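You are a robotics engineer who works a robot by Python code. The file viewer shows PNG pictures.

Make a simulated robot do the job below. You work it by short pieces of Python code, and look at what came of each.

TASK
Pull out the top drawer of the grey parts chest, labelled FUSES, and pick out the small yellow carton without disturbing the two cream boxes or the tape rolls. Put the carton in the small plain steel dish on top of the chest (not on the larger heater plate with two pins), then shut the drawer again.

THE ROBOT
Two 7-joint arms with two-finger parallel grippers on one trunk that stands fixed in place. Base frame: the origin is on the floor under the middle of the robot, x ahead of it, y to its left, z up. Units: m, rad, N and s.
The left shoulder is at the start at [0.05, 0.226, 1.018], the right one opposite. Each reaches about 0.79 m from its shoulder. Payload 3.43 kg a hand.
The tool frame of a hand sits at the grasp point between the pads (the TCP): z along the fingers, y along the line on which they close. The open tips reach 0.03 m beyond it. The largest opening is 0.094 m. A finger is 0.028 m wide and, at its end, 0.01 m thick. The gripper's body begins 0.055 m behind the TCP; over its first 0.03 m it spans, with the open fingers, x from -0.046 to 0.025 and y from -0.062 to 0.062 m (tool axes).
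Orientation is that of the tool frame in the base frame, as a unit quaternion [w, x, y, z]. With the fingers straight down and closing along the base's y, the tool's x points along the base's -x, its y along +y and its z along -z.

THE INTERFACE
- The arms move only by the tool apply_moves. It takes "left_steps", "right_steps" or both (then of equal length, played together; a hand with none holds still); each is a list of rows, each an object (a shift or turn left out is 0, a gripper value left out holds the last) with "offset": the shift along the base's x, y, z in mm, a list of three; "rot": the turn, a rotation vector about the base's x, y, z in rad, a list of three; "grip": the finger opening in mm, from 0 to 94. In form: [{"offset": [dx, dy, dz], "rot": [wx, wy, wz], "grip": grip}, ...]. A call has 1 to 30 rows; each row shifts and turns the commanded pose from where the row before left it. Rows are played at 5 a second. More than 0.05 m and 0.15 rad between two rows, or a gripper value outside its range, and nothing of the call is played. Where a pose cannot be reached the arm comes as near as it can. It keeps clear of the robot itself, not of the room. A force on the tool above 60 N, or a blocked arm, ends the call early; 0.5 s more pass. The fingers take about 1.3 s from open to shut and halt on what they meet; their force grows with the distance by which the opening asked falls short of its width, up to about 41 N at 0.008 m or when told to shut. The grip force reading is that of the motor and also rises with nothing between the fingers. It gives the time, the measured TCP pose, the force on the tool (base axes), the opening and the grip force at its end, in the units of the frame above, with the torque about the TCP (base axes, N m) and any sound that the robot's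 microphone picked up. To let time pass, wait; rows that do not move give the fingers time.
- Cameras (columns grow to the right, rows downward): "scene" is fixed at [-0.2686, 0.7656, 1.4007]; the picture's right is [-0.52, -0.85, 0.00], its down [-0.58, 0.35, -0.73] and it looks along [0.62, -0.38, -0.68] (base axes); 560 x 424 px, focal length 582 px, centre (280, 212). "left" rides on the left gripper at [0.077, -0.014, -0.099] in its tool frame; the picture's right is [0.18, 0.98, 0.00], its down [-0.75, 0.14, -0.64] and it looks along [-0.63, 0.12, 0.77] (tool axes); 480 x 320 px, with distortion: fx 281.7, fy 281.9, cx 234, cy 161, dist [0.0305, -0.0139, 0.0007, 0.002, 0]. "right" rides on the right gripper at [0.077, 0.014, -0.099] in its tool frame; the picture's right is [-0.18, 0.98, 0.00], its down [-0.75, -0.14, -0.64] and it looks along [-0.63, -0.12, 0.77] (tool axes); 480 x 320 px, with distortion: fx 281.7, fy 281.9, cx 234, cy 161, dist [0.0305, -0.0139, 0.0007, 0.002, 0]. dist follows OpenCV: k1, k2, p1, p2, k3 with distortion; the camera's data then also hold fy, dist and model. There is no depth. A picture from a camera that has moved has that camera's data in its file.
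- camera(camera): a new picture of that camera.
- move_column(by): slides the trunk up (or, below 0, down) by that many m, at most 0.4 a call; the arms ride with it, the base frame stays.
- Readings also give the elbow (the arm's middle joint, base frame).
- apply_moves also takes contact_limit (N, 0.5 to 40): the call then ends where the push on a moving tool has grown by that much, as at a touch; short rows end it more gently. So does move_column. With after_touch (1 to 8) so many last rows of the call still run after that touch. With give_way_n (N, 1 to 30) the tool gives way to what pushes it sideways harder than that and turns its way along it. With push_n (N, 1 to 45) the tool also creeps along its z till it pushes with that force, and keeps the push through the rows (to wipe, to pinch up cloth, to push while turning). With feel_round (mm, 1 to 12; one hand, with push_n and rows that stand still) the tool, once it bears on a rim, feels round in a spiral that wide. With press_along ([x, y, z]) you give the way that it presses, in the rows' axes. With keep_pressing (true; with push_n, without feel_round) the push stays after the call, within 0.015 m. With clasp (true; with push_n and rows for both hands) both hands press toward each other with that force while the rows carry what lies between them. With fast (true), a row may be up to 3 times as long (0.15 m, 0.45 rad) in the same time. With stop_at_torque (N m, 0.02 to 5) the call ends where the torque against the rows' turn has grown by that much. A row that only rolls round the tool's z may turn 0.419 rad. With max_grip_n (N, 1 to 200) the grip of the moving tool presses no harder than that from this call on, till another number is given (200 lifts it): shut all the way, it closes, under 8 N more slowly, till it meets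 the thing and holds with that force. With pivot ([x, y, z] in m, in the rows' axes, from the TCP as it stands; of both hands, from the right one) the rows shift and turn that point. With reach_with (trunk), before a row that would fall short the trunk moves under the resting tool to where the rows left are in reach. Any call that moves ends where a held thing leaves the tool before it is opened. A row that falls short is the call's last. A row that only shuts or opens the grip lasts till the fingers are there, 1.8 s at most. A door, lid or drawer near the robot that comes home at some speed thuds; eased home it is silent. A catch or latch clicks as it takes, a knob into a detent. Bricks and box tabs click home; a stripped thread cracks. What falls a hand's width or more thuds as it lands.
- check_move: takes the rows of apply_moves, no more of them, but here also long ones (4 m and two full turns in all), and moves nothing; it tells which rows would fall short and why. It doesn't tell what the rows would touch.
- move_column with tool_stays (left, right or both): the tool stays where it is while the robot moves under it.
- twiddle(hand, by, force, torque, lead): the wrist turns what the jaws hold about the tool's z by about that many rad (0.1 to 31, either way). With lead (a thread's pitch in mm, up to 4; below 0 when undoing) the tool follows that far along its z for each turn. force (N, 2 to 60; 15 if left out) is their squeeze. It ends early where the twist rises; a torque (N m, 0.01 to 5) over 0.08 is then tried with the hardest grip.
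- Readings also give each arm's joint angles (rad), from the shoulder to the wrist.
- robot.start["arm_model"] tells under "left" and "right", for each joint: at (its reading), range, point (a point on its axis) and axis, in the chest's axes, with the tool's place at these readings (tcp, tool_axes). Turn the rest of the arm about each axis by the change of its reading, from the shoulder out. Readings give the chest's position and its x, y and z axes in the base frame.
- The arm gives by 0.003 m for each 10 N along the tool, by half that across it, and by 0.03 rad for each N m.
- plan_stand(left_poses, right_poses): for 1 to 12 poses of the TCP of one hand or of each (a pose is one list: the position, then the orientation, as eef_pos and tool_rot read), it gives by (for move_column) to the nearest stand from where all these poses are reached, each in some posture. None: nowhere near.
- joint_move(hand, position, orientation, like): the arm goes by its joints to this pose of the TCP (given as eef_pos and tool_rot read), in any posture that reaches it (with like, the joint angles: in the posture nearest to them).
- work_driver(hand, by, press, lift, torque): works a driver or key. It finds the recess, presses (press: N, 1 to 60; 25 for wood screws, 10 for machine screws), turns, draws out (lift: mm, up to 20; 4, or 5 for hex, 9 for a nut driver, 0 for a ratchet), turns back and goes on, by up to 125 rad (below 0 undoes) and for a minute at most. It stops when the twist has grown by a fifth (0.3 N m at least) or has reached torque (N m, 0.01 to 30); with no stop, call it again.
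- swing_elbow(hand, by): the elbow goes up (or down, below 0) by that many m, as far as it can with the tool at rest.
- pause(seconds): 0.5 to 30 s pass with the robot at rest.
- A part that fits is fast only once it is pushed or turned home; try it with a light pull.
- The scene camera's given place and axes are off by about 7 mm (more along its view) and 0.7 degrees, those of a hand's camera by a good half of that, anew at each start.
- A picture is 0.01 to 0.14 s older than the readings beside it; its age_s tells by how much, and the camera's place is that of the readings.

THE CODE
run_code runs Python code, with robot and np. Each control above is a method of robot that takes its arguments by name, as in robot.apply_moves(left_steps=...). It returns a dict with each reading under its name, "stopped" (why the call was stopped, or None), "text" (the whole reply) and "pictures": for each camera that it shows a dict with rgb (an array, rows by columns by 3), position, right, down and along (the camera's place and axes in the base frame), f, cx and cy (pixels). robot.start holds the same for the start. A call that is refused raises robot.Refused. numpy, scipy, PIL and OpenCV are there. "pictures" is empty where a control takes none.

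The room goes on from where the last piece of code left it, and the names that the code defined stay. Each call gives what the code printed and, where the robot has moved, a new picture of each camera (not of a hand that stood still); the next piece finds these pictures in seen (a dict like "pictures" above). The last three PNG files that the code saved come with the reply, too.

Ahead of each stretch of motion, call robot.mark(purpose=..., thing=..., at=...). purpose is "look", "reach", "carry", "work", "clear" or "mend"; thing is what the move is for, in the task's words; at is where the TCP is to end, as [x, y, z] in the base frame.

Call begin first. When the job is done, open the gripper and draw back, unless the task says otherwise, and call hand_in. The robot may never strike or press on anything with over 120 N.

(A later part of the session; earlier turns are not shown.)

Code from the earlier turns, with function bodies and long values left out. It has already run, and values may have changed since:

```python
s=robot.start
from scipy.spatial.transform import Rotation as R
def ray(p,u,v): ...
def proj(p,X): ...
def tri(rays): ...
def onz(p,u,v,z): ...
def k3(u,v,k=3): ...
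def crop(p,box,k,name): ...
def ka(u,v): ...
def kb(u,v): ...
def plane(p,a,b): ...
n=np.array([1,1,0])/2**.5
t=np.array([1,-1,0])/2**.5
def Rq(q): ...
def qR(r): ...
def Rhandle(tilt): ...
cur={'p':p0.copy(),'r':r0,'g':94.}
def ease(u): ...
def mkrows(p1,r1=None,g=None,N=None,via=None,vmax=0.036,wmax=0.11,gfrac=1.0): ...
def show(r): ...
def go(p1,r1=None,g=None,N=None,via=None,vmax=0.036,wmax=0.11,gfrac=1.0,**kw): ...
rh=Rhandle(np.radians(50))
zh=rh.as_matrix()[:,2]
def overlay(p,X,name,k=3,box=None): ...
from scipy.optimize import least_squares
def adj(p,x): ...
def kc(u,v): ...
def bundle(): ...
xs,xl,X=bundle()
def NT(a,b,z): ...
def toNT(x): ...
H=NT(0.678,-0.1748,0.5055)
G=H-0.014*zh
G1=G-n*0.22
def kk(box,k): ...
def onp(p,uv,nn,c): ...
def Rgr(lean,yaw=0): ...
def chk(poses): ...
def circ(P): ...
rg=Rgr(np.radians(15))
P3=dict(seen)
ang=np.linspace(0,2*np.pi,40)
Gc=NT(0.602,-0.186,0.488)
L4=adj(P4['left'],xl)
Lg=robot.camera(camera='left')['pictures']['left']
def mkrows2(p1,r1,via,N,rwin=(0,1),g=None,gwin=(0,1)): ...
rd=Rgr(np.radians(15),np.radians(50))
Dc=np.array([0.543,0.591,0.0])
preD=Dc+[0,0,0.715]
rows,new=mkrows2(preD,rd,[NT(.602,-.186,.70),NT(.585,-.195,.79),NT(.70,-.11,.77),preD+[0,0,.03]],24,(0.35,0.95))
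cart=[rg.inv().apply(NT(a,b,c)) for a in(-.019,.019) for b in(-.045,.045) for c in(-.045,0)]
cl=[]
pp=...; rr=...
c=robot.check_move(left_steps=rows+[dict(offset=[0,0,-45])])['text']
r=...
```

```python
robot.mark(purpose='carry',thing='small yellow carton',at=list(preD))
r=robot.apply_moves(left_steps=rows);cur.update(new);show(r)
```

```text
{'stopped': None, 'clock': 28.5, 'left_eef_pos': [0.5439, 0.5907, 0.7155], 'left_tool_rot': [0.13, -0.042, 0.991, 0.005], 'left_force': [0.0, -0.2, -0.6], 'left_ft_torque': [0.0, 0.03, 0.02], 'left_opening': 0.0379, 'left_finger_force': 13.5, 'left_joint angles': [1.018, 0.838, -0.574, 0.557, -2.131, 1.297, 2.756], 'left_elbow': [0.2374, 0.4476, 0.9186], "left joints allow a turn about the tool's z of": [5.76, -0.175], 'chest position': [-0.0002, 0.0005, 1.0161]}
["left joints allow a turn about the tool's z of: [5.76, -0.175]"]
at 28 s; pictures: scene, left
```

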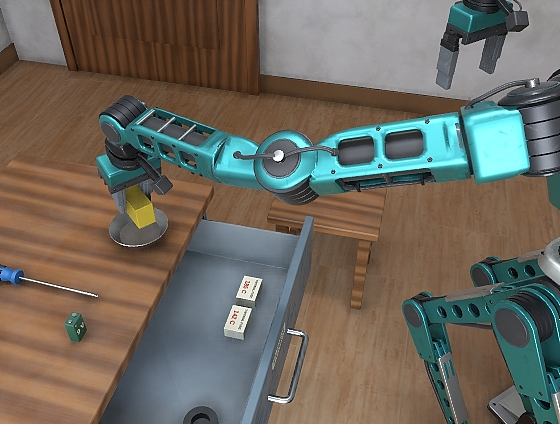

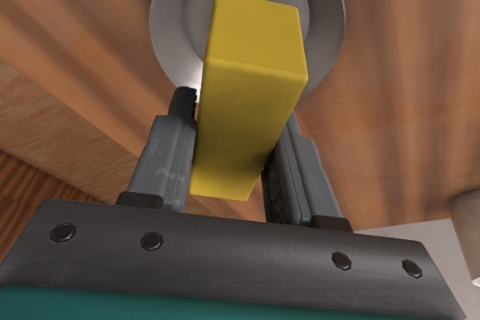

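```python
P5=dict(seen);L5=adj(P5['left'],xl);S5=adj(P5['scene'],xs);p5=np.array(r['left_eef_pos']);r5=Rq(r['left_tool_rot'])
ring=lambda c,rad,z:[np.array([c[0]+rad*np.cos(a),c[1]+rad*np.sin(a),z]) for a in ang]
overlay(L5,ring(Dc,.054,.640)+ring(Dc,.038,.619),'a.png',6,(135,0,365,120))
crop(S5,(95,160,185,260),10,'b.png')
```

```text
at 28 s; pictures: a.png, b.png
```

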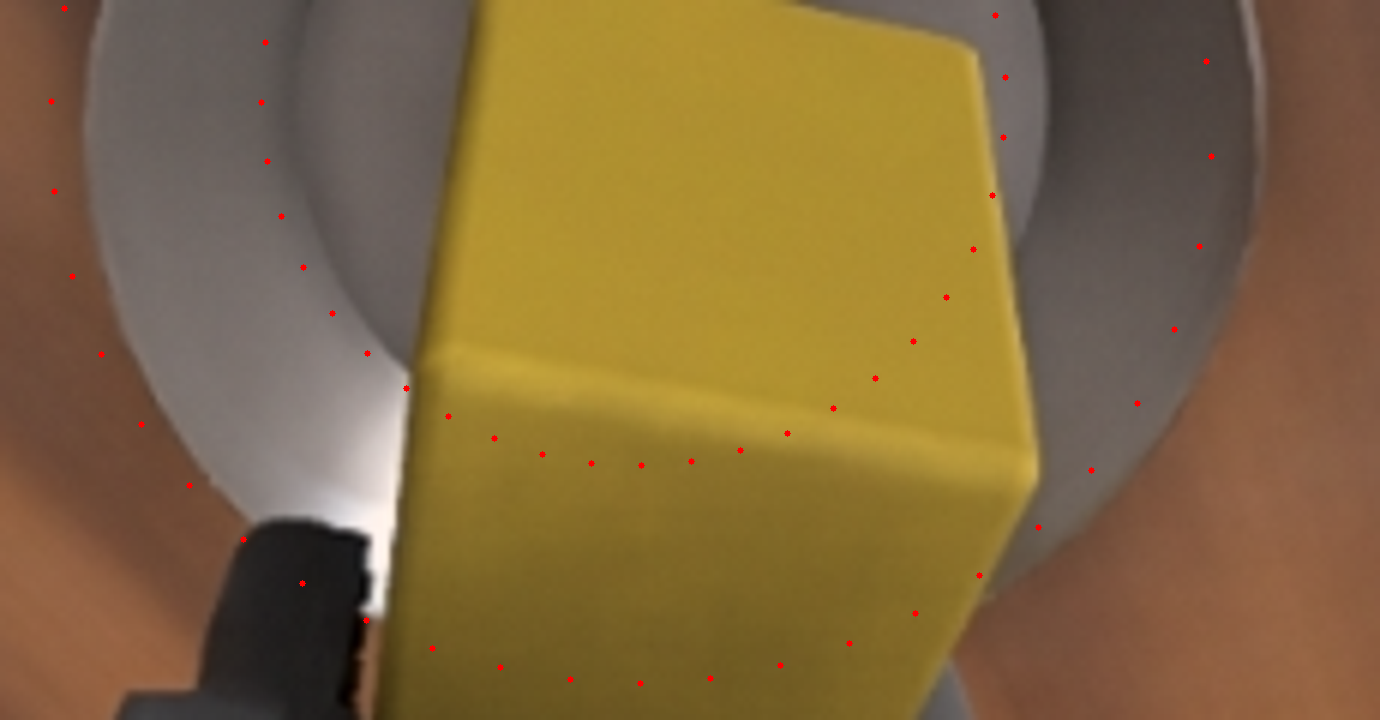

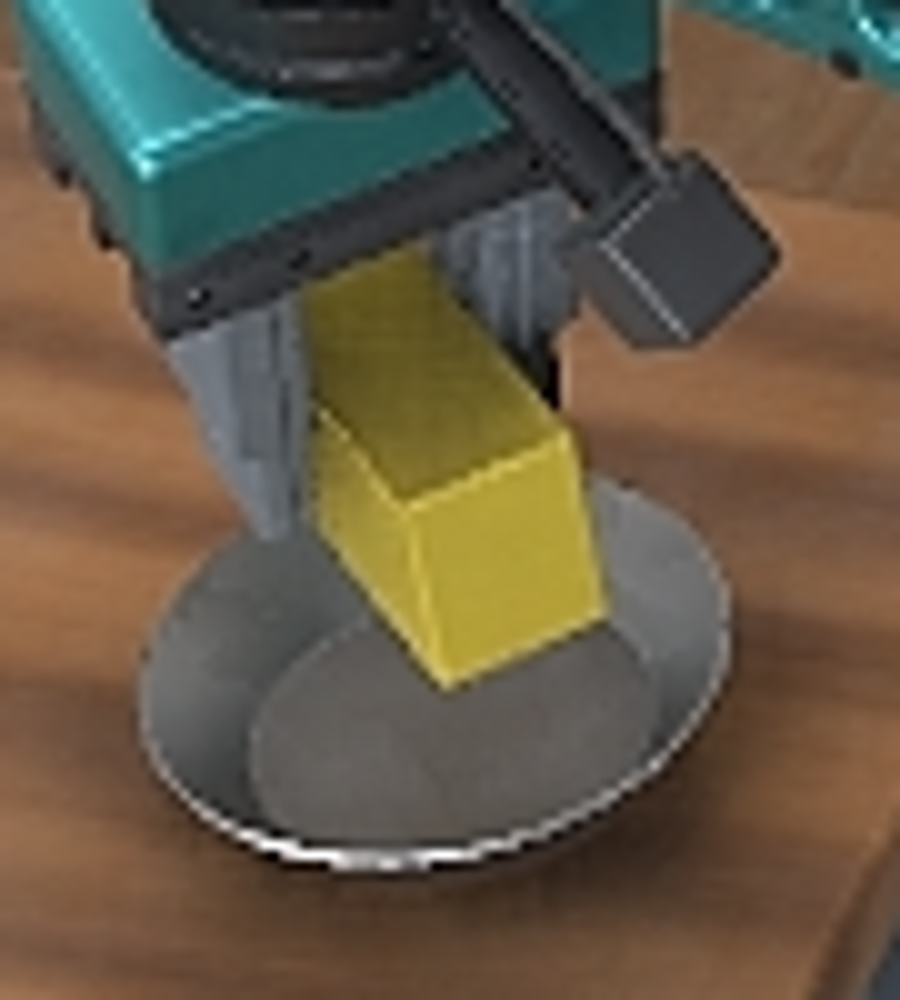

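```python
Gk=kk((135,0),6)
rp=[(103,0),(85,130),(105,290),(165,430),(250,527),(1000,592),(1130,487),(1225,330),(1266,130),(1250,0)]
fp=[(312,0),(298,100),(325,250),(405,370),(1018,245),(1049,100),(1036,0)]
for z in (.638,.641,.644): print(z,circ([onz(L5,*Gk(*q),z) for q in rp]),circ([onz(L5,*Gk(*q),z-.021) for q in fp]))
cc=np.mean([onz(L5,*uv,p5[2]+.0015) for uv in [(203,58),(307.5,77.5),(188.5,193),(247.5,201)]],axis=0);print('carton',cc,'tcp',p5,'cmd',cur['p'])
dc,_=circ([onz(L5,*Gk(*q),.641) for q in rp])
sh=dc-cc[:2];print(sh)
```

```text
0.638 (array([0.5438, 0.5952]), np.float64(0.05571752923601847)) (array([0.5438, 0.5953]), np.float64(0.03894212576670917))
0.641 (array([0.5419, 0.5947]), np.float64(0.054610611378411625)) (array([0.5421, 0.5949]), np.float64(0.03826293115061911))
0.644 (array([0.54  , 0.5942]), np.float64(0.05350369352080335)) (array([0.5405, 0.5944]), np.float64(0.03758373653451932))
carton [0.5419 0.5907 0.717 ] tcp [0.5439 0.5907 0.7155] cmd [0.543 0.591 0.715]
[0.    0.004]
at 28 s; pictures: none, as the robot has not moved
```

```python
tgt=np.array([0.543,0.5946,0.676])
robot.mark(purpose='carry',thing='small yellow carton',at=list(tgt))
rows=[dict(offset=[0,0.6,-4.8]) for _ in range(6)]+[dict(offset=[0,0,-2.0]) for _ in range(11)]
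r=robot.apply_moves(left_steps=rows,contact_limit=2.0);show(r)
cur['p']=np.array(r['left_eef_pos'])
Sx=robot.camera(camera='scene')['pictures']['scene'];crop(Sx,(95,170,185,260),10,'b.png')
Lx=robot.camera(camera='left')['pictures']['left'];crop(Lx,(80,0,420,240),4,'a.png')
```

```text
{'stopped': "stopped in row 10 (left hand): the force on the tool changed by as much as was asked; the commanded pose now lies on the row's line, as far along as the tool got", 'clock': 31.1, 'left_eef_pos': [0.5455, 0.5951, 0.6823], 'left_tool_rot': [0.132, -0.042, 0.99, 0.008], 'left_force': [0.4, 0.2, 0.2], 'left_ft_torque': [0.02, -0.01, -0.01], 'left_opening': 0.0379, 'left_finger_force': 13.3, 'left_joint angles': [1.04, 0.775, -0.583, 0.386, -2.133, 1.192, 2.667], 'left_elbow': [0.2519, 0.4302, 0.917], "left joints allow a turn about the tool's z of": [5.585, -0.349], 'chest position': [-0.0002, 0.0004, 1.0161]}
["left joints allow a turn about the tool's z of: [5.585, -0.349]", "stopped in row 10 (left hand): the force on the tool changed by as much as was asked; the commanded pose now lies on the row's line, as far along as the tool got"]
at 31 s; pictures: scene, left, b.png, a.png
```

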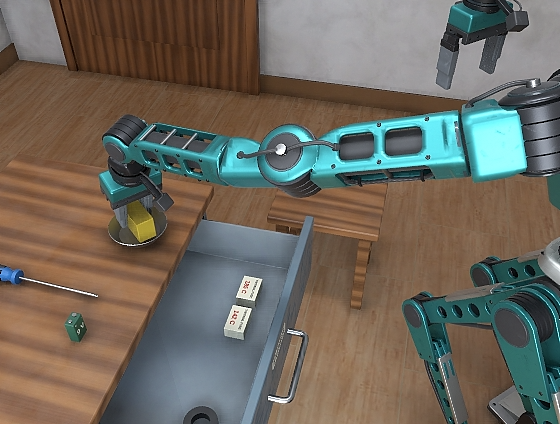

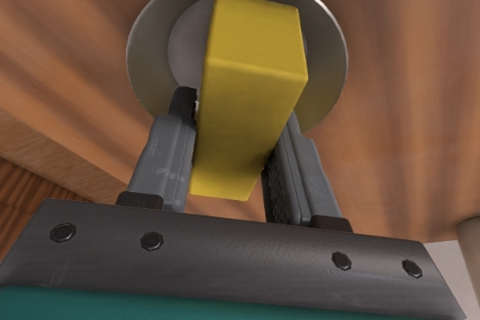

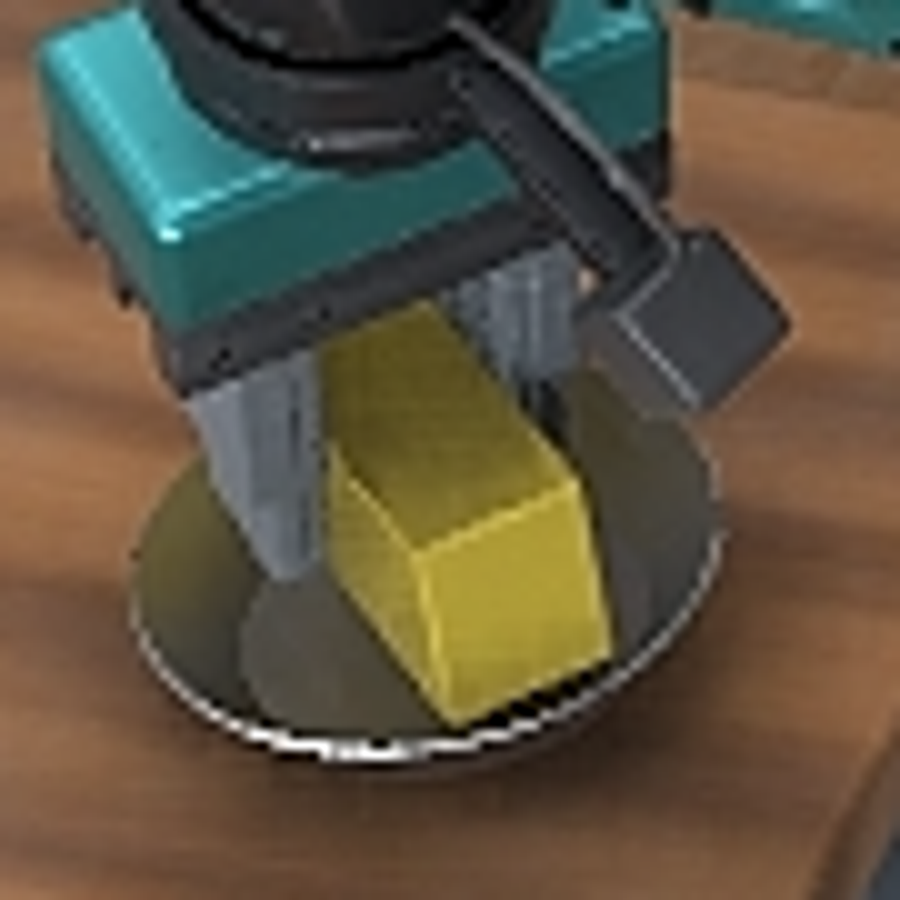

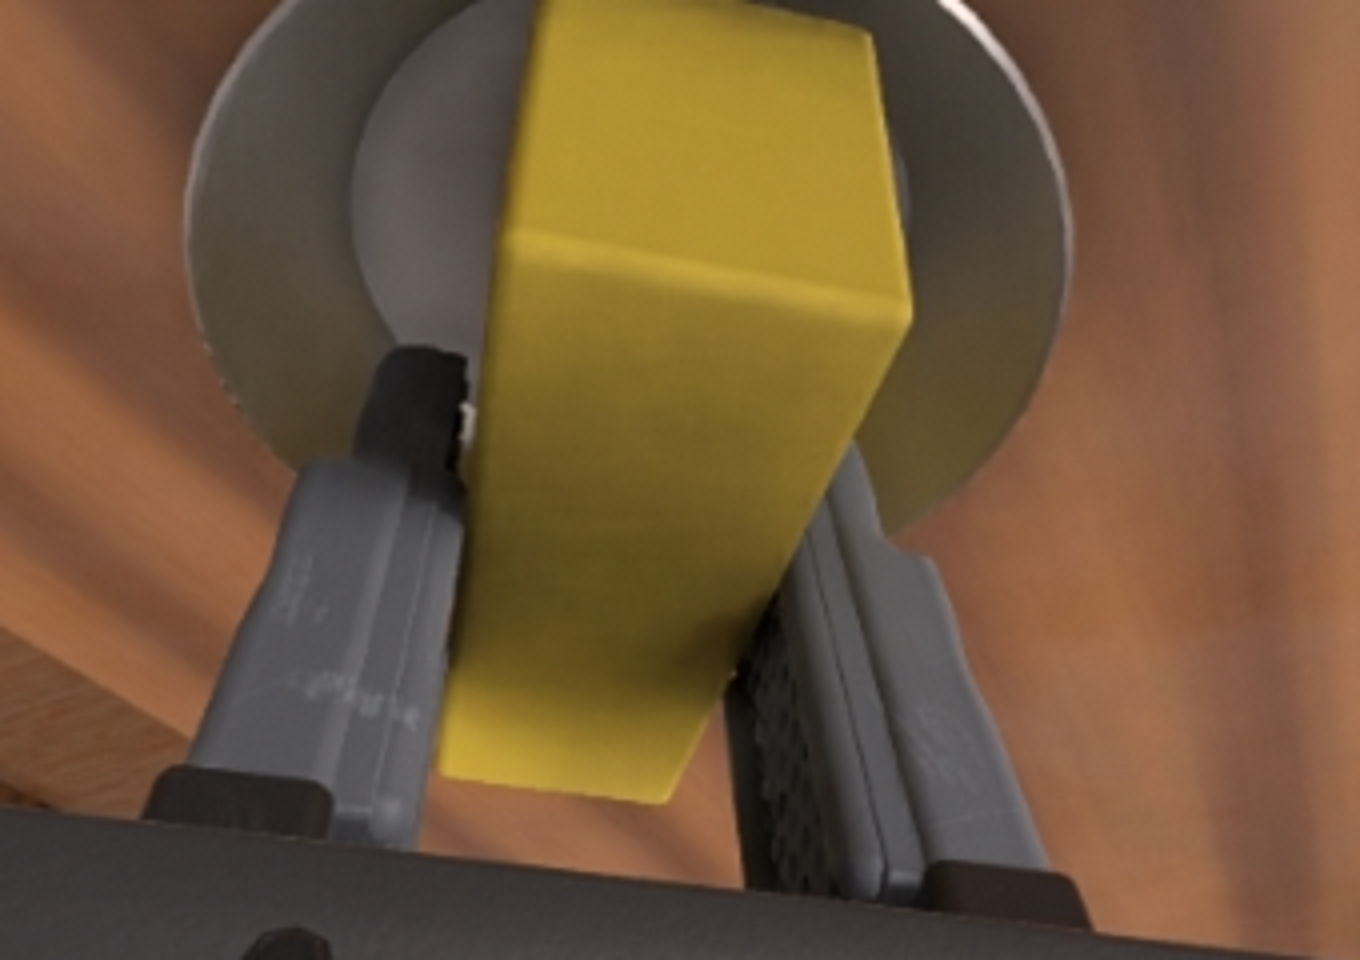

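```python
L6=adj(Lx,xl);Hk=kk((80,0),4)
print(circ([onz(L6,*Hk(*q),.641) for q in [(282,0),(205,115),(184,235),(222,380),(295,468),(890,535),(1020,420),(1075,240),(1040,105),(958,0)]]))
robot.mark(purpose='carry',thing='small yellow carton',at=[0.544,0.595,0.677])
rows=[dict(offset=[-0.5,0,-1.5]) for _ in range(3)]+[dict(offset=[0,0,-1.5]) for _ in range(7)]
r=robot.apply_moves(left_steps=rows,contact_limit=4.0);show(r)
cur['p']=np.array(r['left_eef_pos'])
Sx=robot.camera(camera='scene')['pictures']['scene'];crop(Sx,(95,170,185,260),10,'b.png')
Lx=robot.camera(camera='left')['pictures']['left'];crop(Lx,(80,0,420,240),4,'a.png')
```

```text
(array([0.5446, 0.5943]), np.float64(0.055058913020936795))
{'stopped': "stopped in row 3 (left hand): the force on the tool changed by as much as was asked; the commanded pose now lies on the row's line, as far along as the tool got", 'clock': 32.3, 'left_eef_pos': [0.5453, 0.5951, 0.6822], 'left_tool_rot': [0.132, -0.042, 0.99, 0.008], 'left_force': [-0.1, -1.0, 0.4], 'left_ft_torque': [-0.01, -0.03, -0.02], 'left_opening': 0.0379, 'left_finger_force': 13.3, 'left_joint angles': [1.038, 0.775, -0.583, 0.386, -2.131, 1.194, 2.669], 'left_elbow': [0.2519, 0.4302, 0.917], "left joints allow a turn about the tool's z of": [5.585, -0.349], 'chest position': [-0.0002, 0.0003, 1.016]}
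["left joints allow a turn about the tool's z of: [5.585, -0.349]", "stopped in row 3 (left hand): the force on the tool changed by as much as was asked; the commanded pose now lies on the row's line, as far along as the tool got"]
at 32 s; pictures: scene, b.png, a.png
```

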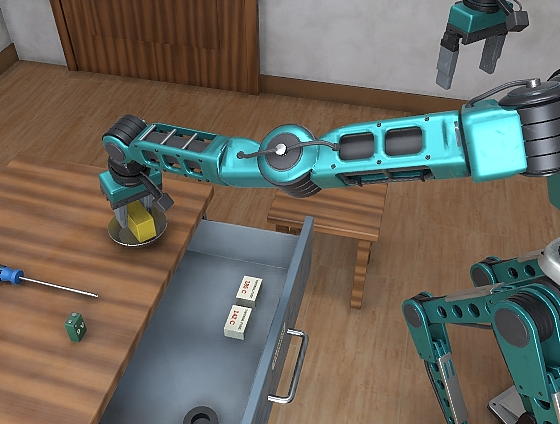

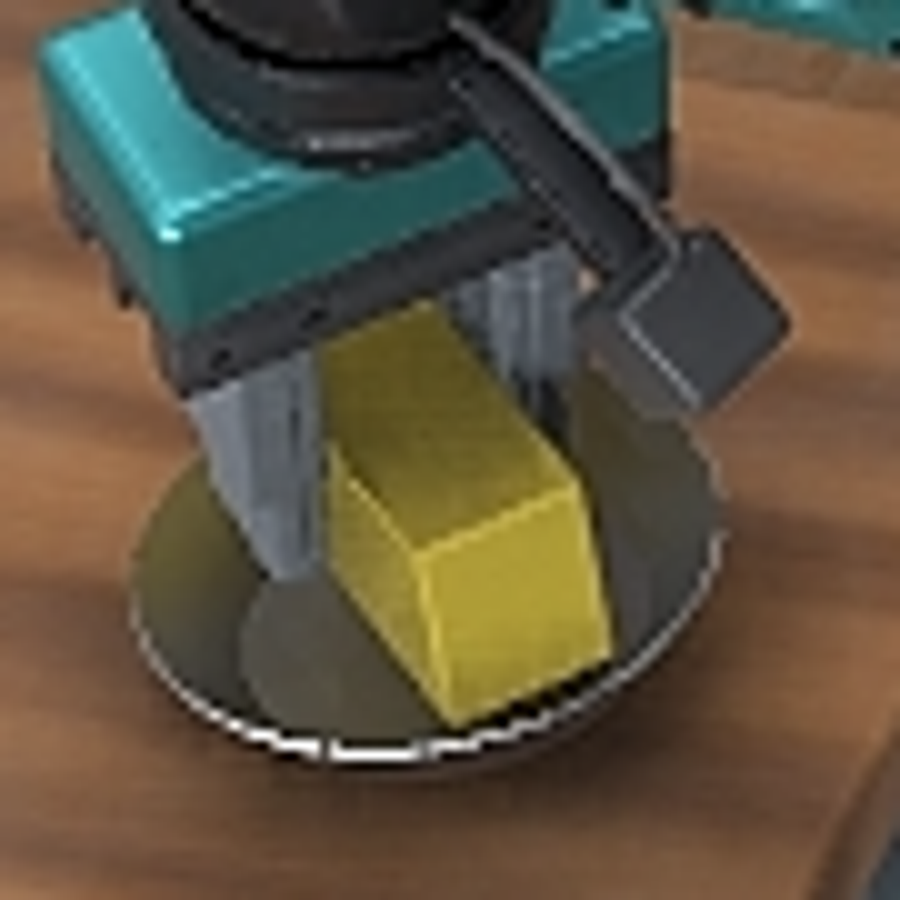

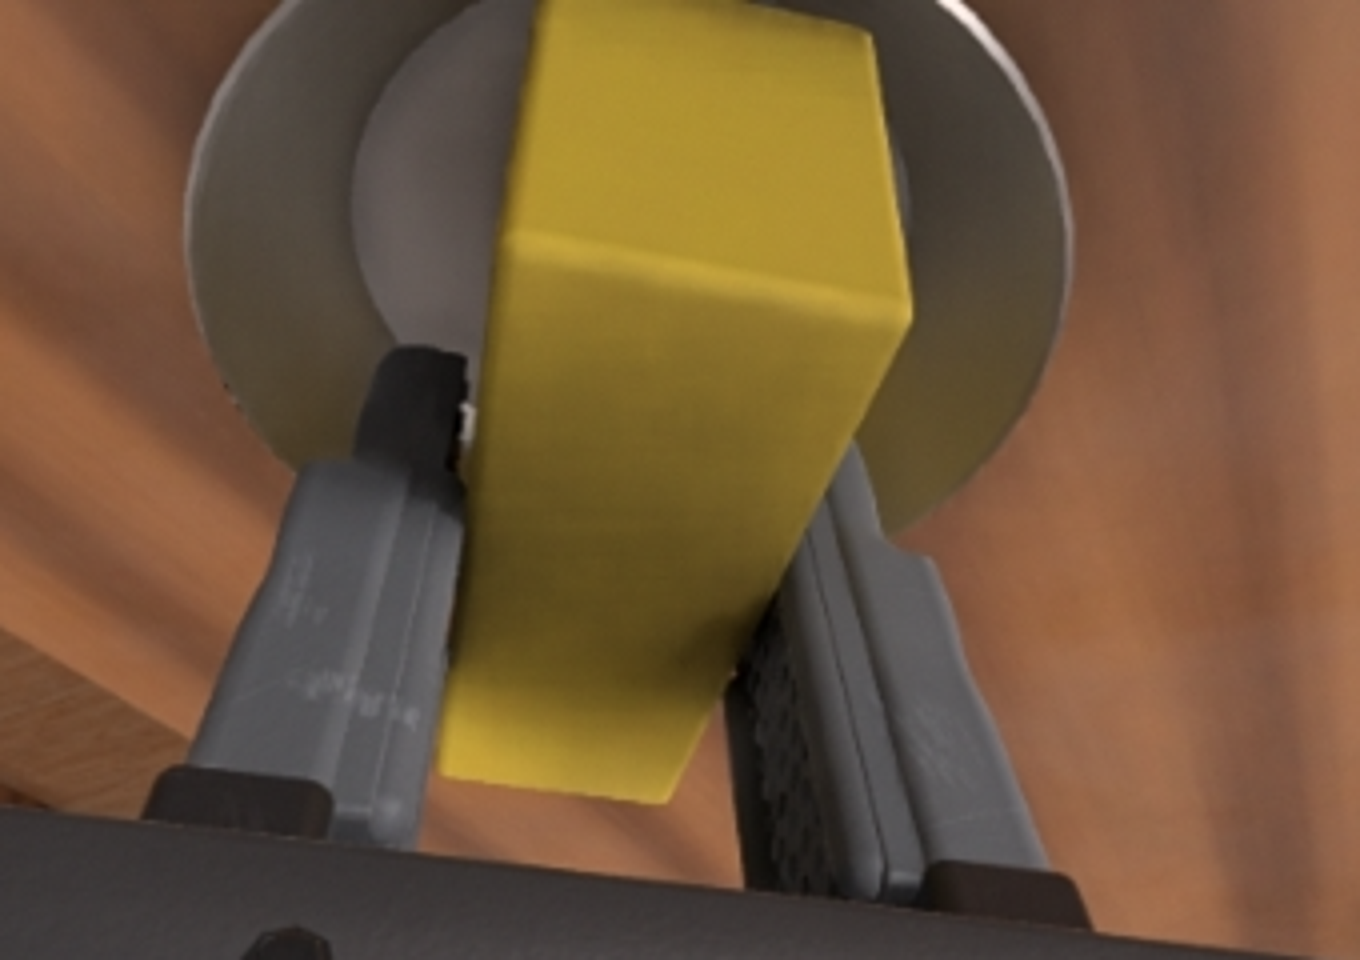

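```python
up=cur['p']+np.array([-0.018,-0.002,0.065])
robot.mark(purpose='clear',thing='small yellow carton',at=list(up))
cur['g']=58.
rows,new=mkrows(up,N=5)
r=robot.apply_moves(left_steps=[dict(grip=58)]+rows);cur.update(new);show(r)
Sx=robot.camera(camera='scene')['pictures']['scene'];crop(Sx,(95,170,185,260),10,'b.png')
```

```text
{'stopped': None, 'clock': 34.3, 'left_eef_pos': [0.5247, 0.5938, 0.7456], 'left_tool_rot': [0.132, -0.042, 0.99, 0.008], 'left_force': [-0.3, 0.2, -0.3], 'left_ft_torque': [0.0, 0.01, -0.01], 'left_opening': 0.0583, 'left_finger_force': 0.0, 'left_joint angles': [0.927, 0.96, -0.552, 0.799, -2.077, 1.379, 2.859], 'left_elbow': [0.2056, 0.4694, 0.9214], "left joints allow a turn about the tool's z of": [5.76, -0.175], 'chest position': [-0.0002, 0.0004, 1.0161]}
["left joints allow a turn about the tool's z of: [5.76, -0.175]"]
at 34 s; pictures: scene, left, b.png
```

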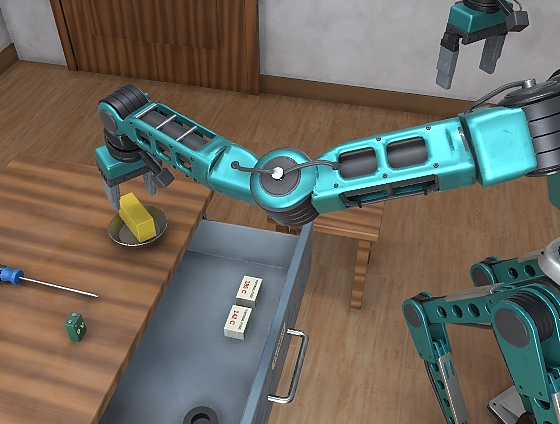

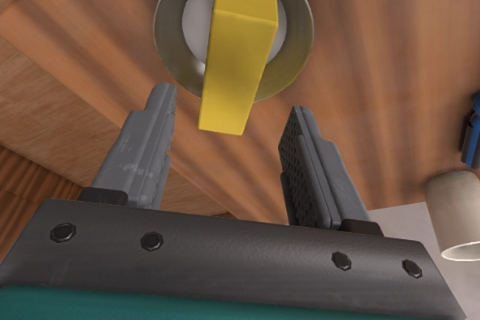

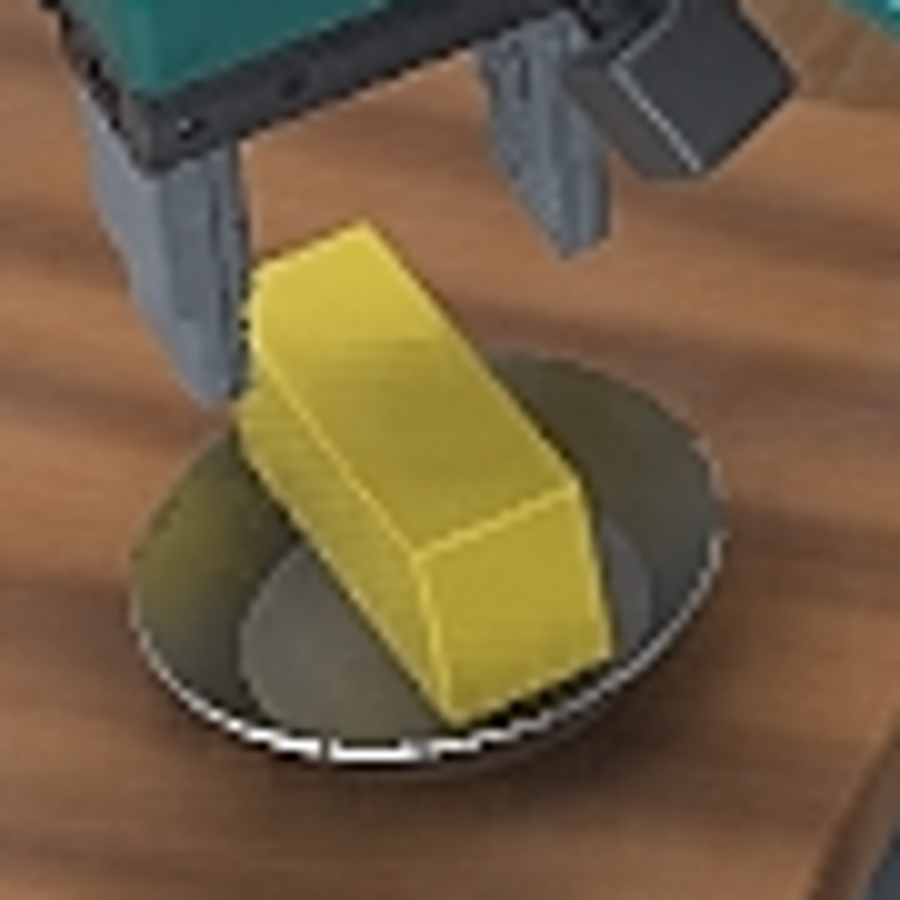

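```python
back=G1-zh*0.045
rows,new=mkrows2(back,rh,[NT(.62,-.12,.79),NT(.40,-.175,.74),NT(.365,-.175,.60)],20,(0.05,0.85),g=32,gwin=(0.3,0.7))
pp,rr=cur['p'].copy(),cur['r'];cl=[]
for row in rows:
    pp=pp+np.array(row['offset'])/1000;rr=R.from_rotvec(row['rot'])*rr;g=row['grip']/2000+.012
    Q=np.array([toNT(pp+rr.apply(q)) for q in [[a,b,c] for a in(-.014,.014) for b in(-g,g) for c in (0.03,0,-.03)]+[[a,b,-.055] for a in (-.046,.025) for b in(-.062,.062)]])
    dn=np.maximum(np.maximum(.495-Q[:,0],Q[:,0]-.512),0);dz=np.maximum(Q[:,2]-.595,0);cl.append(np.hypot(dn,dz).min())
    print(toNT(pp),round(cl[-1],3),round(np.linalg.norm(row['offset'])),round(np.linalg.norm(row['rot']),3))
c=robot.check_move(left_steps=rows+[dict(offset=list(zh*45)),dict(offset=list(n*225))])['text'];print(c)
d=np.abs(Sx['rgb'][320:410,255:312].astype(float)-P3['scene']['rgb'][320:410,255:312]).mean();print('handle region change',d)
if c.startswith('every row') and min(cl)>0.025:
    robot.mark(purpose='reach',thing='handle of the top drawer labelled FUSES',at=list(back))
    r=robot.apply_moves(left_steps=rows);cur.update(new);show(r)
```

```text
[ 0.7887 -0.048   0.7481] 0.274 4 0.0
[ 0.7785 -0.0523  0.7504] 0.266 11 0.013
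[ 0.7622 -0.0589  0.7535] 0.252 18 0.037
[ 0.7405 -0.0674  0.7568] 0.235 24 0.057
[ 0.714  -0.0774  0.7593] 0.214 28 0.074
[ 0.6834 -0.0884  0.7605] 0.19 33 0.087
[ 0.6495 -0.1     0.7595] 0.165 36 0.098
[ 0.6133 -0.1118  0.7558] 0.141 38 0.104
[ 0.5758 -0.1235  0.7487] 0.118 40 0.108
[ 0.5382 -0.1346  0.7378] 0.098 41 0.108
[ 0.5018 -0.145   0.7228] 0.083 41 0.104
[ 0.4682 -0.1541  0.7034] 0.072 40 0.098
[ 0.4391 -0.1618  0.6798] 0.07 38 0.087
[ 0.4165 -0.1676  0.6528] 0.068 36 0.074
[ 0.4021 -0.1716  0.624 ] 0.06 32 0.057
[ 0.3965 -0.1737  0.5963] 0.057 28 0.037
[ 0.3984 -0.1746  0.5729] 0.056 23 0.013
[ 0.4044 -0.1748  0.5561] 0.05 18 0.0
[ 0.4104 -0.1748  0.5465] 0.044 11 0.0
[ 0.4128 -0.1748  0.5434] 0.041 4 0.0
left hand would fall short: row 12, 13, 14, 15, 16, 17, 18, 19, 20, 21, 22 (row 12: joint 5, 7 at its end (1 is at the shoulder); short by 0.036 m and 0.087 rad; another posture of the arm reaches the last pose; with reach_with the robot looks for a place from which the rows are in reach)
handle region change 4.648083170890189
at 34 s; pictures: scene
```

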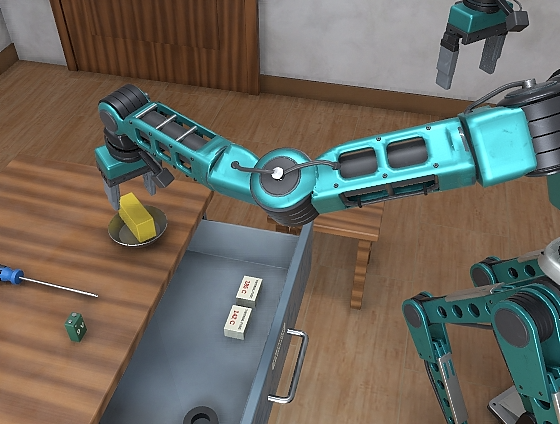

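```python
M=s['arm_model']['left'];q0=np.array(M['at']);chest=np.array([0,0,1.016])
def fk(q):
    Rr_=np.eye(3);T=np.zeros(3);P=[]
    for i in range(7):
        a=np.array(M['axis'][i]);pt=np.array(M['point'][i]);P.append(Rr_@pt+T+chest)
        Ri=R.from_rotvec(a/np.linalg.norm(a)*(q[i]-q0[i])).as_matrix()
        T=T+Rr_@(pt-Ri@pt);Rr_=Rr_@Ri
    return Rr_@np.array(M['tcp'])+T+chest,R.from_matrix(Rr_@np.array(M['tool_axes']).T),P
qa=np.array(r['left_joint angles']);print(fk(qa)[0],qR(fk(qa)[1]))
qb=np.array([-0.417, 1.159, -1.011, 1.962, -0.637, -1.346, 0.873]);print(fk(qb)[0],qR(fk(qb)[1]))
def ik(p,rr,qn):
    f=lambda q:np.r_[(fk(q)[0]-p)*100,(fk(q)[1]*rr.inv()).as_rotvec()*30,(q-qn)*.2]
    return least_squares(f,qn).x
for u in np.linspace(0,1,11):
    p,rr,P=fk(qa+(qb-qa)*u);print(round(u,1),toNT(p),toNT(rr.as_matrix()[:,2]),toNT(rr.as_matrix()[:,0]),P[3])
for win in [(0,.5),(0,.65),(0.3,1),(0.2,.8),(0,1)]:
    rows,new=mkrows2(back,rh,[NT(.62,-.12,.79),NT(.40,-.175,.74),NT(.365,-.175,.60)],26,win,g=32,gwin=(0.3,0.7))
    print(win,robot.check_move(left_steps=rows+[dict(offset=list(zh*45)),dict(offset=list(n*225))])['text'][:170])
```

```text
[0.5246 0.5944 0.7442] [np.float64(0.1313247181298031), np.float64(-0.04278276506026638), np.float64(0.99037991659138), np.float64(0.008430553622219566)]
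[0.1709 0.419  0.5401] [np.float64(0.16342924290989247), np.float64(0.34978646800004726), np.float64(0.8358394197208487), np.float64(0.3902726915973833)]
0.0 [ 0.7913 -0.0494  0.7442] [ 0.2032  0.1637 -0.9654] [-0.7385 -0.6218 -0.2608] [0.2065 0.4685 0.9199]
0.1 [ 0.7883 -0.0098  0.7125] [ 0.3068  0.3073 -0.9008] [-0.493  -0.7583 -0.4266] [0.1888 0.4717 0.9024]
0.2 [0.7693 0.0268 0.6834] [ 0.3625  0.4569 -0.8123] [-0.2378 -0.7974 -0.5546] [0.1693 0.4748 0.8879]
0.3 [0.7379 0.0547 0.6574] [ 0.3908  0.5881 -0.7081] [-0.0179 -0.7643 -0.6447] [0.1484 0.4778 0.8766]
0.4 [0.6991 0.0695 0.6343] [ 0.4181  0.6815 -0.6006] [ 0.1436 -0.7025 -0.6971] [0.1266 0.4808 0.8686]
0.5 [0.6576 0.0685 0.6133] [ 0.4663  0.7239 -0.5084] [ 0.2427 -0.6574 -0.7134] [0.1044 0.4837 0.8639]
0.6 [0.6162 0.0505 0.5927] [ 0.5431  0.7071 -0.4527] [ 0.283  -0.6618 -0.6942] [0.0823 0.4866 0.8624]
0.7 [0.5742 0.0154 0.5717] [ 0.6378  0.6258 -0.4489] [ 0.2678 -0.7267 -0.6326] [0.0608 0.4893 0.8642]
0.8 [ 0.5289 -0.036   0.5521] [ 0.7247  0.4776 -0.4967] [ 0.2016 -0.8363 -0.5099] [0.0403 0.4921 0.8689]
0.9 [ 0.477  -0.1011  0.539 ] [ 0.7742  0.2661 -0.5744] [ 0.1016 -0.9478 -0.3021] [0.0214 0.4947 0.8764]
1.0 [ 0.4171 -0.1754  0.5401] [ 0.7667  0.0058 -0.642 ] [ 0.0074 -1.     -0.0002] [0.0042 0.4973 0.8863]
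(0, 0.5) left hand would fall short: row 12, 13, 14, 15, 16, 17, 18, 19, 20, 21, 22, 23, 24, 25, 26, 27, 28 (row 12: joint 5, 7 at its end (1 is at the shoulder); short by 0.029 m
(0, 0.65) left hand would fall short: row 13, 14, 15, 16, 17, 18, 19, 20, 21, 22, 23, 24, 25, 26, 27, 28 (row 13: joint 5, 7 at its end (1 is at the shoulder); short by 0.012 m and
(0.3, 1) left hand would fall short: row 18, 19, 20, 21, 22, 23, 24, 25, 26, 27, 28 (row 18: joint 4, 5, 7 at its end (1 is at the shoulder); short by 0.029 m and 0.105 rad; anoth
(0.2, 0.8) left hand would fall short: row 15, 16, 17, 18, 19, 20, 21, 22, 23, 24, 25, 26, 27, 28 (row 15: joint 5, 7 at its end (1 is at the shoulder); short by 0.007 m and 0.017 r
(0, 1) left hand would fall short: row 16, 17, 18, 19, 20, 21, 22, 23, 24, 25, 26, 27, 28 (row 16: joint 4, 5, 7 at its end (1 is at the shoulder); short by 0.022 m and 0.052 ra
at 34 s; pictures: scene
```

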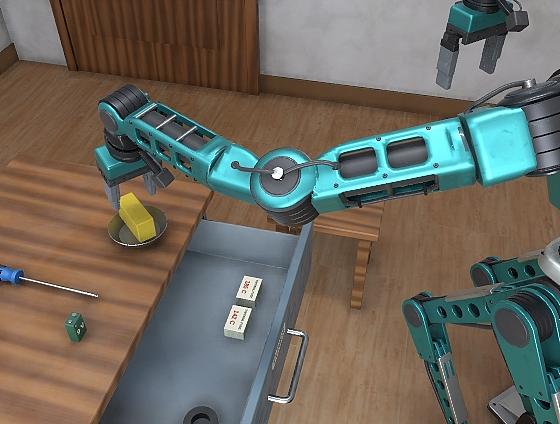

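```python
def bumped(bump,N=22,win=(0.03,0.9)):
    rows,new=mkrows2(back,rh,[NT(.62,-.10,.79),NT(.40,-.16,.74),NT(.365,-.175,.60)],N,win,g=32,gwin=(0.3,0.7))
    rb=cur['r'];last=cur['r']
    for i,row in enumerate(rows,1):
        rb=R.from_rotvec(row['rot'])*rb
        e=ease(np.clip((i/N-win[0])/(win[1]-win[0]),0,1))
        rr=R.from_rotvec(-n*np.radians(bump)*np.sin(np.pi*e))*rb
        row['rot']=[float(x) for x in (rr*last.inv()).as_rotvec()];last=rr
    return rows,new
for bump in (10,15,20,25,30,35):
    rows,new=bumped(bump)
    pp,rr=cur['p'].copy(),cur['r'];cl=[];zt=[]
    for row in rows:
        pp=pp+np.array(row['offset'])/1000;rr=R.from_rotvec(row['rot'])*rr;g=row['grip']/2000+.012
        Q=np.array([toNT(pp+rr.apply(q)) for q in [[a,b,c] for a in(-.014,.014) for b in(-g,g) for c in (0.03,0,-.03)]+[[a,b,-.055] for a in (-.046,.025) for b in(-.062,.062)]+[[.095,-.014,-.085]]])
        dn=np.maximum(np.maximum(.495-Q[:,0],Q[:,0]-.512),0);dz=np.maximum(Q[:,2]-.595,0);cl.append(np.hypot(dn,dz).min());zt.append(rr.as_matrix()[:,2]@t)
    print(bump,round(min(cl),3),round(max(zt),2),round(max(np.linalg.norm(x['rot']) for x in rows),3),robot.check_move(left_steps=rows+[dict(offset=list(zh*45)),dict(offset=list(n*225))])['text'][:200])
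```

```text
10 0.041 0.18 0.098 left hand would fall short: row 14, 15, 16, 17, 18, 19, 20, 21, 22, 23, 24 (row 14: joint 4, 5 at its end (1 is at the shoulder); short by 0.032 m and 0.087 rad; another posture of the arm reaches the
15 0.041 0.25 0.106 left hand would fall short: row 15, 16, 17, 18, 19, 20, 21, 22, 23, 24 (row 15: the arm would meet the robot's body; short by 0.035 m and 0.105 rad; another posture of the arm reaches the last pose; w
20 0.041 0.32 0.116 left hand would fall short: row 15, 16, 17, 18, 19, 20, 21, 22, 23, 24 (row 15: the arm would meet the robot's body; short by 0.015 m and 0.052 rad; another posture of the arm reaches the last pose; w
25 0.041 0.39 0.127 left hand would fall short: row 15, 16, 17, 18, 19, 20, 21, 22, 23, 24 (row 15: the arm would meet the robot's body; short by 0.004 m and 0.017 rad; another posture of the arm reaches the last pose; w
30 0.041 0.45 0.139 left hand would fall short: row 16, 17, 18, 19, 20, 21, 22, 23, 24 (row 16: the arm would meet the robot's body; short by 0.019 m and 0.087 rad; another posture of the arm reaches the last pose; with 
35 0.041 0.52 0.151 left hand would fall short: row 16, 17, 18, 19, 20, 21, 22, 23, 24 (row 16: the arm would meet the robot's body; short by 0.01 m and 0.052 rad; another posture of the arm reaches the last pose; with r
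at 34 s; pictures: scene
```

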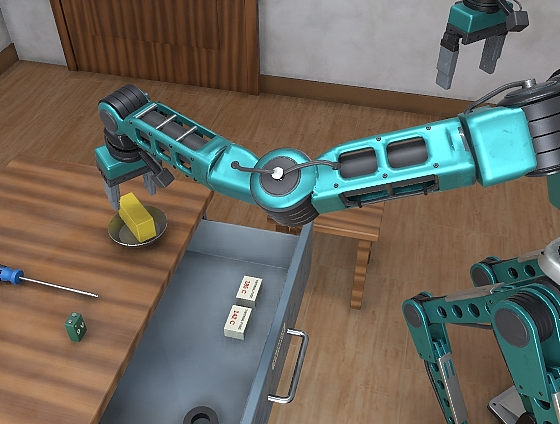

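```python
tail=[dict(offset=list(zh*45)),dict(offset=list(n*225))]
def brief(x):
    return x if x.startswith('every') else x[x.find('(row'):][:110]
for bump in (-10,-20,-30,45):
    rows,new=bumped(bump,N=27)
    print(bump,brief(robot.check_move(left_steps=rows+tail)['text']))
print('reverse',brief(chk([(NT(.66,-.14,.75),Rgr(np.radians(15),.3)),(NT(.605,-.19,.66),rg),(NT(.45,-.18,.67),Rhandle(np.radians(30))),(NT(.40,-.175,.60),rh),(back,rh),(G1,rh),(G,rh)])))
for tl in (20,30,40):
    rx=Rhandle(np.radians(tl));zx=rx.as_matrix()[:,2];Gx=H-n*.22-zx*.014
    print('tilt',tl,brief(chk([(NT(.6,-.14,.75),Rgr(0,.3)),(NT(.42,-.175,.68),rx),(Gx-zx*.05,rx),(Gx,rx),(Gx+n*.22,rx)])))
W=NT(.42,-.175,.69)
for qn in ([-0.42,1.4,-1.0,2.2,-0.6,-1.2,0.9],[-0.8,1.7,-0.7,2.2,-0.3,-1.0,1.0],[-1.0,2.0,-0.6,2.2,0.2,-1.0,0.8]):
    for tl in (35,50):
        qw=ik(W,Rhandle(np.radians(tl)),np.array(qn));print(tl,qw,fk(qw)[2][3])
        print('   ',[tuple(np.round(toNT(fk(qa+(qw-qa)*u)[0]),3).tolist()) for u in np.linspace(0,1,9)])
```

```text
-10 (row 15: joint 5, 7 at its end (1 is at the shoulder); short by 0.015 m and 0.035 rad; another posture of the 
-20 (row 15: joint 5, 7 at its end (1 is at the shoulder); short by 0.031 m and 0.07 rad; another posture of the a
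-30 (row 14: joint 5, 7 at its end (1 is at the shoulder); short by 0.021 m and 0.052 rad; another posture of the 
45 every row is in reach
reverse (row 3: joint 3, 5, 7 at its end (1 is at the shoulder); short by 0.006 m and 0.017 rad; another posture of th
tilt 20 every row is in reach
tilt 30 (row 2: joint 3, 4, 5 at its end (1 is at the shoulder); short by 0.011 m and 0.035 rad; another posture of th
tilt 40 (row 2: joint 3, 4, 5, 7 at its end (1 is at the shoulder); short by 0.042 m and 0.157 rad; another posture of
35 [-0.3454  1.8667 -1.0412  2.5514 -0.2196 -1.1978  1.027 ] [0.084  0.5213 1.0804]
    [(0.791, -0.049, 0.744), (0.79, -0.017, 0.742), (0.76, 0.017, 0.739), (0.71, 0.04, 0.733), (0.653, 0.043, 0.724), (0.598, 0.024, 0.709), (0.545, -0.021, 0.691), (0.487, -0.09, 0.678), (0.42, -0.175, 0.69)]
50 [-0.4356  1.6448 -1.0511  2.5072 -0.4851 -1.5579  0.9778] [0.0612 0.5299 1.0165]
    [(0.791, -0.049, 0.744), (0.792, -0.007, 0.731), (0.76, 0.035, 0.721), (0.706, 0.062, 0.711), (0.646, 0.064, 0.702), (0.59, 0.039, 0.691), (0.538, -0.013, 0.678), (0.482, -0.087, 0.672), (0.42, -0.175, 0.69)]
35 [-0.6603  1.9473 -0.7895  2.5514 -0.234  -1.2281  1.1665] [0.1216 0.5134 1.0852]
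    [(0.791, -0.049, 0.744), (0.79, -0.029, 0.735), (0.762, -0.005, 0.731), (0.715, 0.013, 0.726), (0.659, 0.018, 0.719), (0.604, 0.002, 0.706), (0.548, -0.036, 0.688), (0.487, -0.097, 0.677), (0.42, -0.175, 0.69)]
50 [-0.785   1.6699 -0.7174  2.5072 -0.4739 -1.5763  1.0132] [0.0727 0.5293 1.0174]
    [(0.791, -0.049, 0.744), (0.79, -0.016, 0.724), (0.76, 0.017, 0.712), (0.71, 0.038, 0.704), (0.653, 0.04, 0.698), (0.598, 0.017, 0.69), (0.544, -0.029, 0.678), (0.485, -0.096, 0.673), (0.42, -0.175, 0.69)]
35 [-0.7574  1.9872 -0.7191  2.5514 -0.2385 -1.2412  1.2243] [0.1371 0.5088 1.0862]
    [(0.791, -0.049, 0.744), (0.79, -0.034, 0.734), (0.763, -0.014, 0.729), (0.717, 0.003, 0.725), (0.662, 0.008, 0.718), (0.606, -0.005, 0.706), (0.549, -0.041, 0.688), (0.487, -0.1, 0.677), (0.42, -0.175, 0.69)]
50 [-0.956   1.6958 -0.5595  2.5072 -0.464  -1.5912  1.0426] [0.0821 0.5284 1.0179]
    [(0.791, -0.049, 0.744), (0.79, -0.022, 0.72), (0.761, 0.006, 0.708), (0.713, 0.025, 0.702), (0.658, 0.026, 0.698), (0.603, 0.005, 0.691), (0.548, -0.038, 0.68), (0.487, -0.101, 0.674), (0.42, -0.175, 0.69)]
at 34 s; pictures: scene
```

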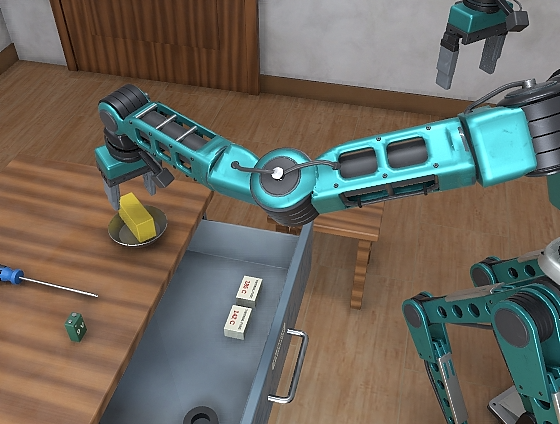

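```python
def path(bump,tl,N=24,win=(0.03,0.9),tv=(-.10,-.16),zv=(.77,.72)):
    rx=Rhandle(np.radians(tl));zx=rx.as_matrix()[:,2];Gx=H-n*.22-zx*.014
    rows,new=mkrows2(Gx-zx*.045,rx,[NT(.62,tv[0],zv[0]),NT(.42,tv[1],zv[1]),NT(.385,-.175,.60)],N,win,g=32,gwin=(0.3,0.7))
    rb=cur['r'];last=cur['r']
    for i,row in enumerate(rows,1):
        rb=R.from_rotvec(row['rot'])*rb
        e=ease(np.clip((i/N-win[0])/(win[1]-win[0]),0,1))
        rr=R.from_rotvec(-n*np.radians(bump)*np.sin(np.pi*e))*rb
        row['rot']=[float(x) for x in (rr*last.inv()).as_rotvec()];last=rr
    return rows,new,[dict(offset=list(zx*45)),dict(offset=list(n*225))]
def clear(rows):
    pp,rr=cur['p'].copy(),cur['r'];cl=[]
    for row in rows:
        pp=pp+np.array(row['offset'])/1000;rr=R.from_rotvec(row['rot'])*rr;g=row['grip']/2000+.012
        Q=np.array([toNT(pp+rr.apply(q)) for q in [[a,b,c] for a in(-.014,.014) for b in(-g,g) for c in (0.03,0,-.03)]+[[a,b,-.055] for a in (-.046,.025) for b in(-.062,.062)]+[[.095,-.014,-.085]]])
        dn=np.maximum(np.maximum(.495-Q[:,0],Q[:,0]-.512),0);dz=np.maximum(Q[:,2]-.595,0);cl.append(np.hypot(dn,dz).min())
    return min(cl)
for tl in (40,50):
  for win in [(0,.6),(0,.75),(.03,.9)]:
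    for bump in (20,30,40,50):
        rows,new,tl_=path(bump,tl,28,win)
        print(tl,win,bump,round(clear(rows),3),round(max(np.linalg.norm(x['rot']) for x in rows),3),brief(robot.check_move(left_steps=rows+tl_)['text'])[:60])
```

```text
40 (0, 0.6) 20 0.034 0.125 (row 15: joint 3, 7 at its end (1 is at the shoulder); short
40 (0, 0.6) 30 0.034 0.151 every row is in reach
40 (0, 0.6) 40 0.034 0.179 (row 16: joint 5 at its end (1 is at the shoulder); short by
40 (0, 0.6) 50 0.034 0.208 (row 16: joint 5 at its end (1 is at the shoulder); short by
40 (0, 0.75) 20 0.034 0.1 (row 18: joint 5 at its end (1 is at the shoulder); short by
40 (0, 0.75) 30 0.034 0.122 every row is in reach
40 (0, 0.75) 40 0.034 0.144 (row 19: the arm would meet the robot's body; short by 0.025
40 (0, 0.75) 50 0.034 0.168 (row 19: the arm would meet the robot's body; short by 0.018
40 (0.03, 0.9) 20 0.034 0.086 (row 21: the arm would meet the robot's body; short by 0.02 
40 (0.03, 0.9) 30 0.034 0.105 every row is in reach
40 (0.03, 0.9) 40 0.034 0.124 every row is in reach
40 (0.03, 0.9) 50 0.034 0.145 every row is in reach
50 (0, 0.6) 20 0.041 0.132 (row 14: joint 5, 7 at its end (1 is at the shoulder); short
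50 (0, 0.6) 30 0.041 0.159 every row is in reach
50 (0, 0.6) 40 0.041 0.186 (row 14: joint 5 at its end (1 is at the shoulder); short by
50 (0, 0.6) 50 0.041 0.215 (row 14: joint 5 at its end (1 is at the shoulder); short by
50 (0, 0.75) 20 0.041 0.106 (row 16: joint 5 at its end (1 is at the shoulder); short by
50 (0, 0.75) 30 0.041 0.127 every row is in reach
50 (0, 0.75) 40 0.041 0.15 every row is in reach
50 (0, 0.75) 50 0.041 0.173 (row 18: the arm would meet the robot's body; short by 0.016
50 (0.03, 0.9) 20 0.041 0.091 (row 19: the arm would meet the robot's body; short by 0.011
50 (0.03, 0.9) 30 0.041 0.11 (row 20: the arm would meet the robot's body; short by 0.022
50 (0.03, 0.9) 40 0.041 0.129 every row is in reach
50 (0.03, 0.9) 50 0.041 0.15 every row is in reach
at 34 s; pictures: scene
```

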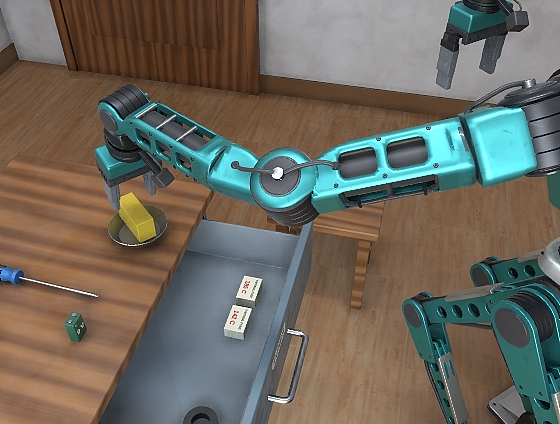

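```python
hp=[[a,b,c] for a in(-.014,.014) for b in(-.041,-.029,.029,.041) for c in (0.03,0,-.03)]+[[a,b,-.055] for a in (-.046,.025) for b in(-.062,.062)]+[[.095,-.014,-.085]]
for Wn,Wz,tl in [(.43,.68,45),(.43,.68,50),(.44,.69,50),(.44,.69,45)]:
    W=NT(Wn,-.175,Wz);rw=Rhandle(np.radians(tl))
    qw=ik(W,rw,np.array([-0.7,1.7,-0.75,2.3,-0.4,-1.3,1.0]))
    c1=[];c2=[];c3=[]
    for u in np.linspace(0,1,41):
        p,rr,P=fk(qa+(qw-qa)*u);Qb=p+rr.apply(hp);Q=np.array([toNT(x) for x in Qb])
        c1.append(np.hypot(np.maximum(np.maximum(.495-Q[:,0],Q[:,0]-.512),0),np.maximum(Q[:,2]-.59,0)).min())
        c2.append(np.hypot(np.maximum(.71-Q[:,0],0),np.maximum(Q[:,2]-.62,0)).min())
        c3.append(np.linalg.norm(np.maximum(np.abs(Qb-[.544,.595,.66])-[.047,.023,.025],0),axis=1).min())
    print(Wn,Wz,tl,qw,'front',round(min(c1),3),'top',round(min(c2),3),'carton',round(min(c3),3))
```

```text
0.43 0.68 45 [-0.6856  1.7384 -0.7679  2.484  -0.3679 -1.431   1.0465] front 0.026 top 0.051 carton 0.011
0.43 0.68 50 [-0.7059  1.6473 -0.7614  2.4612 -0.459  -1.5271  0.9953] front 0.024 top 0.043 carton 0.007
0.44 0.69 50 [-0.6859  1.7238 -0.7681  2.4789 -0.4178 -1.508   1.0415] front 0.034 top 0.052 carton 0.012
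0.44 0.69 45 [-0.6556  1.8135 -0.7833  2.4984 -0.3336 -1.4015  1.0906] front 0.036 top 0.06 carton 0.017
at 34 s; pictures: none, as the robot has not moved
```

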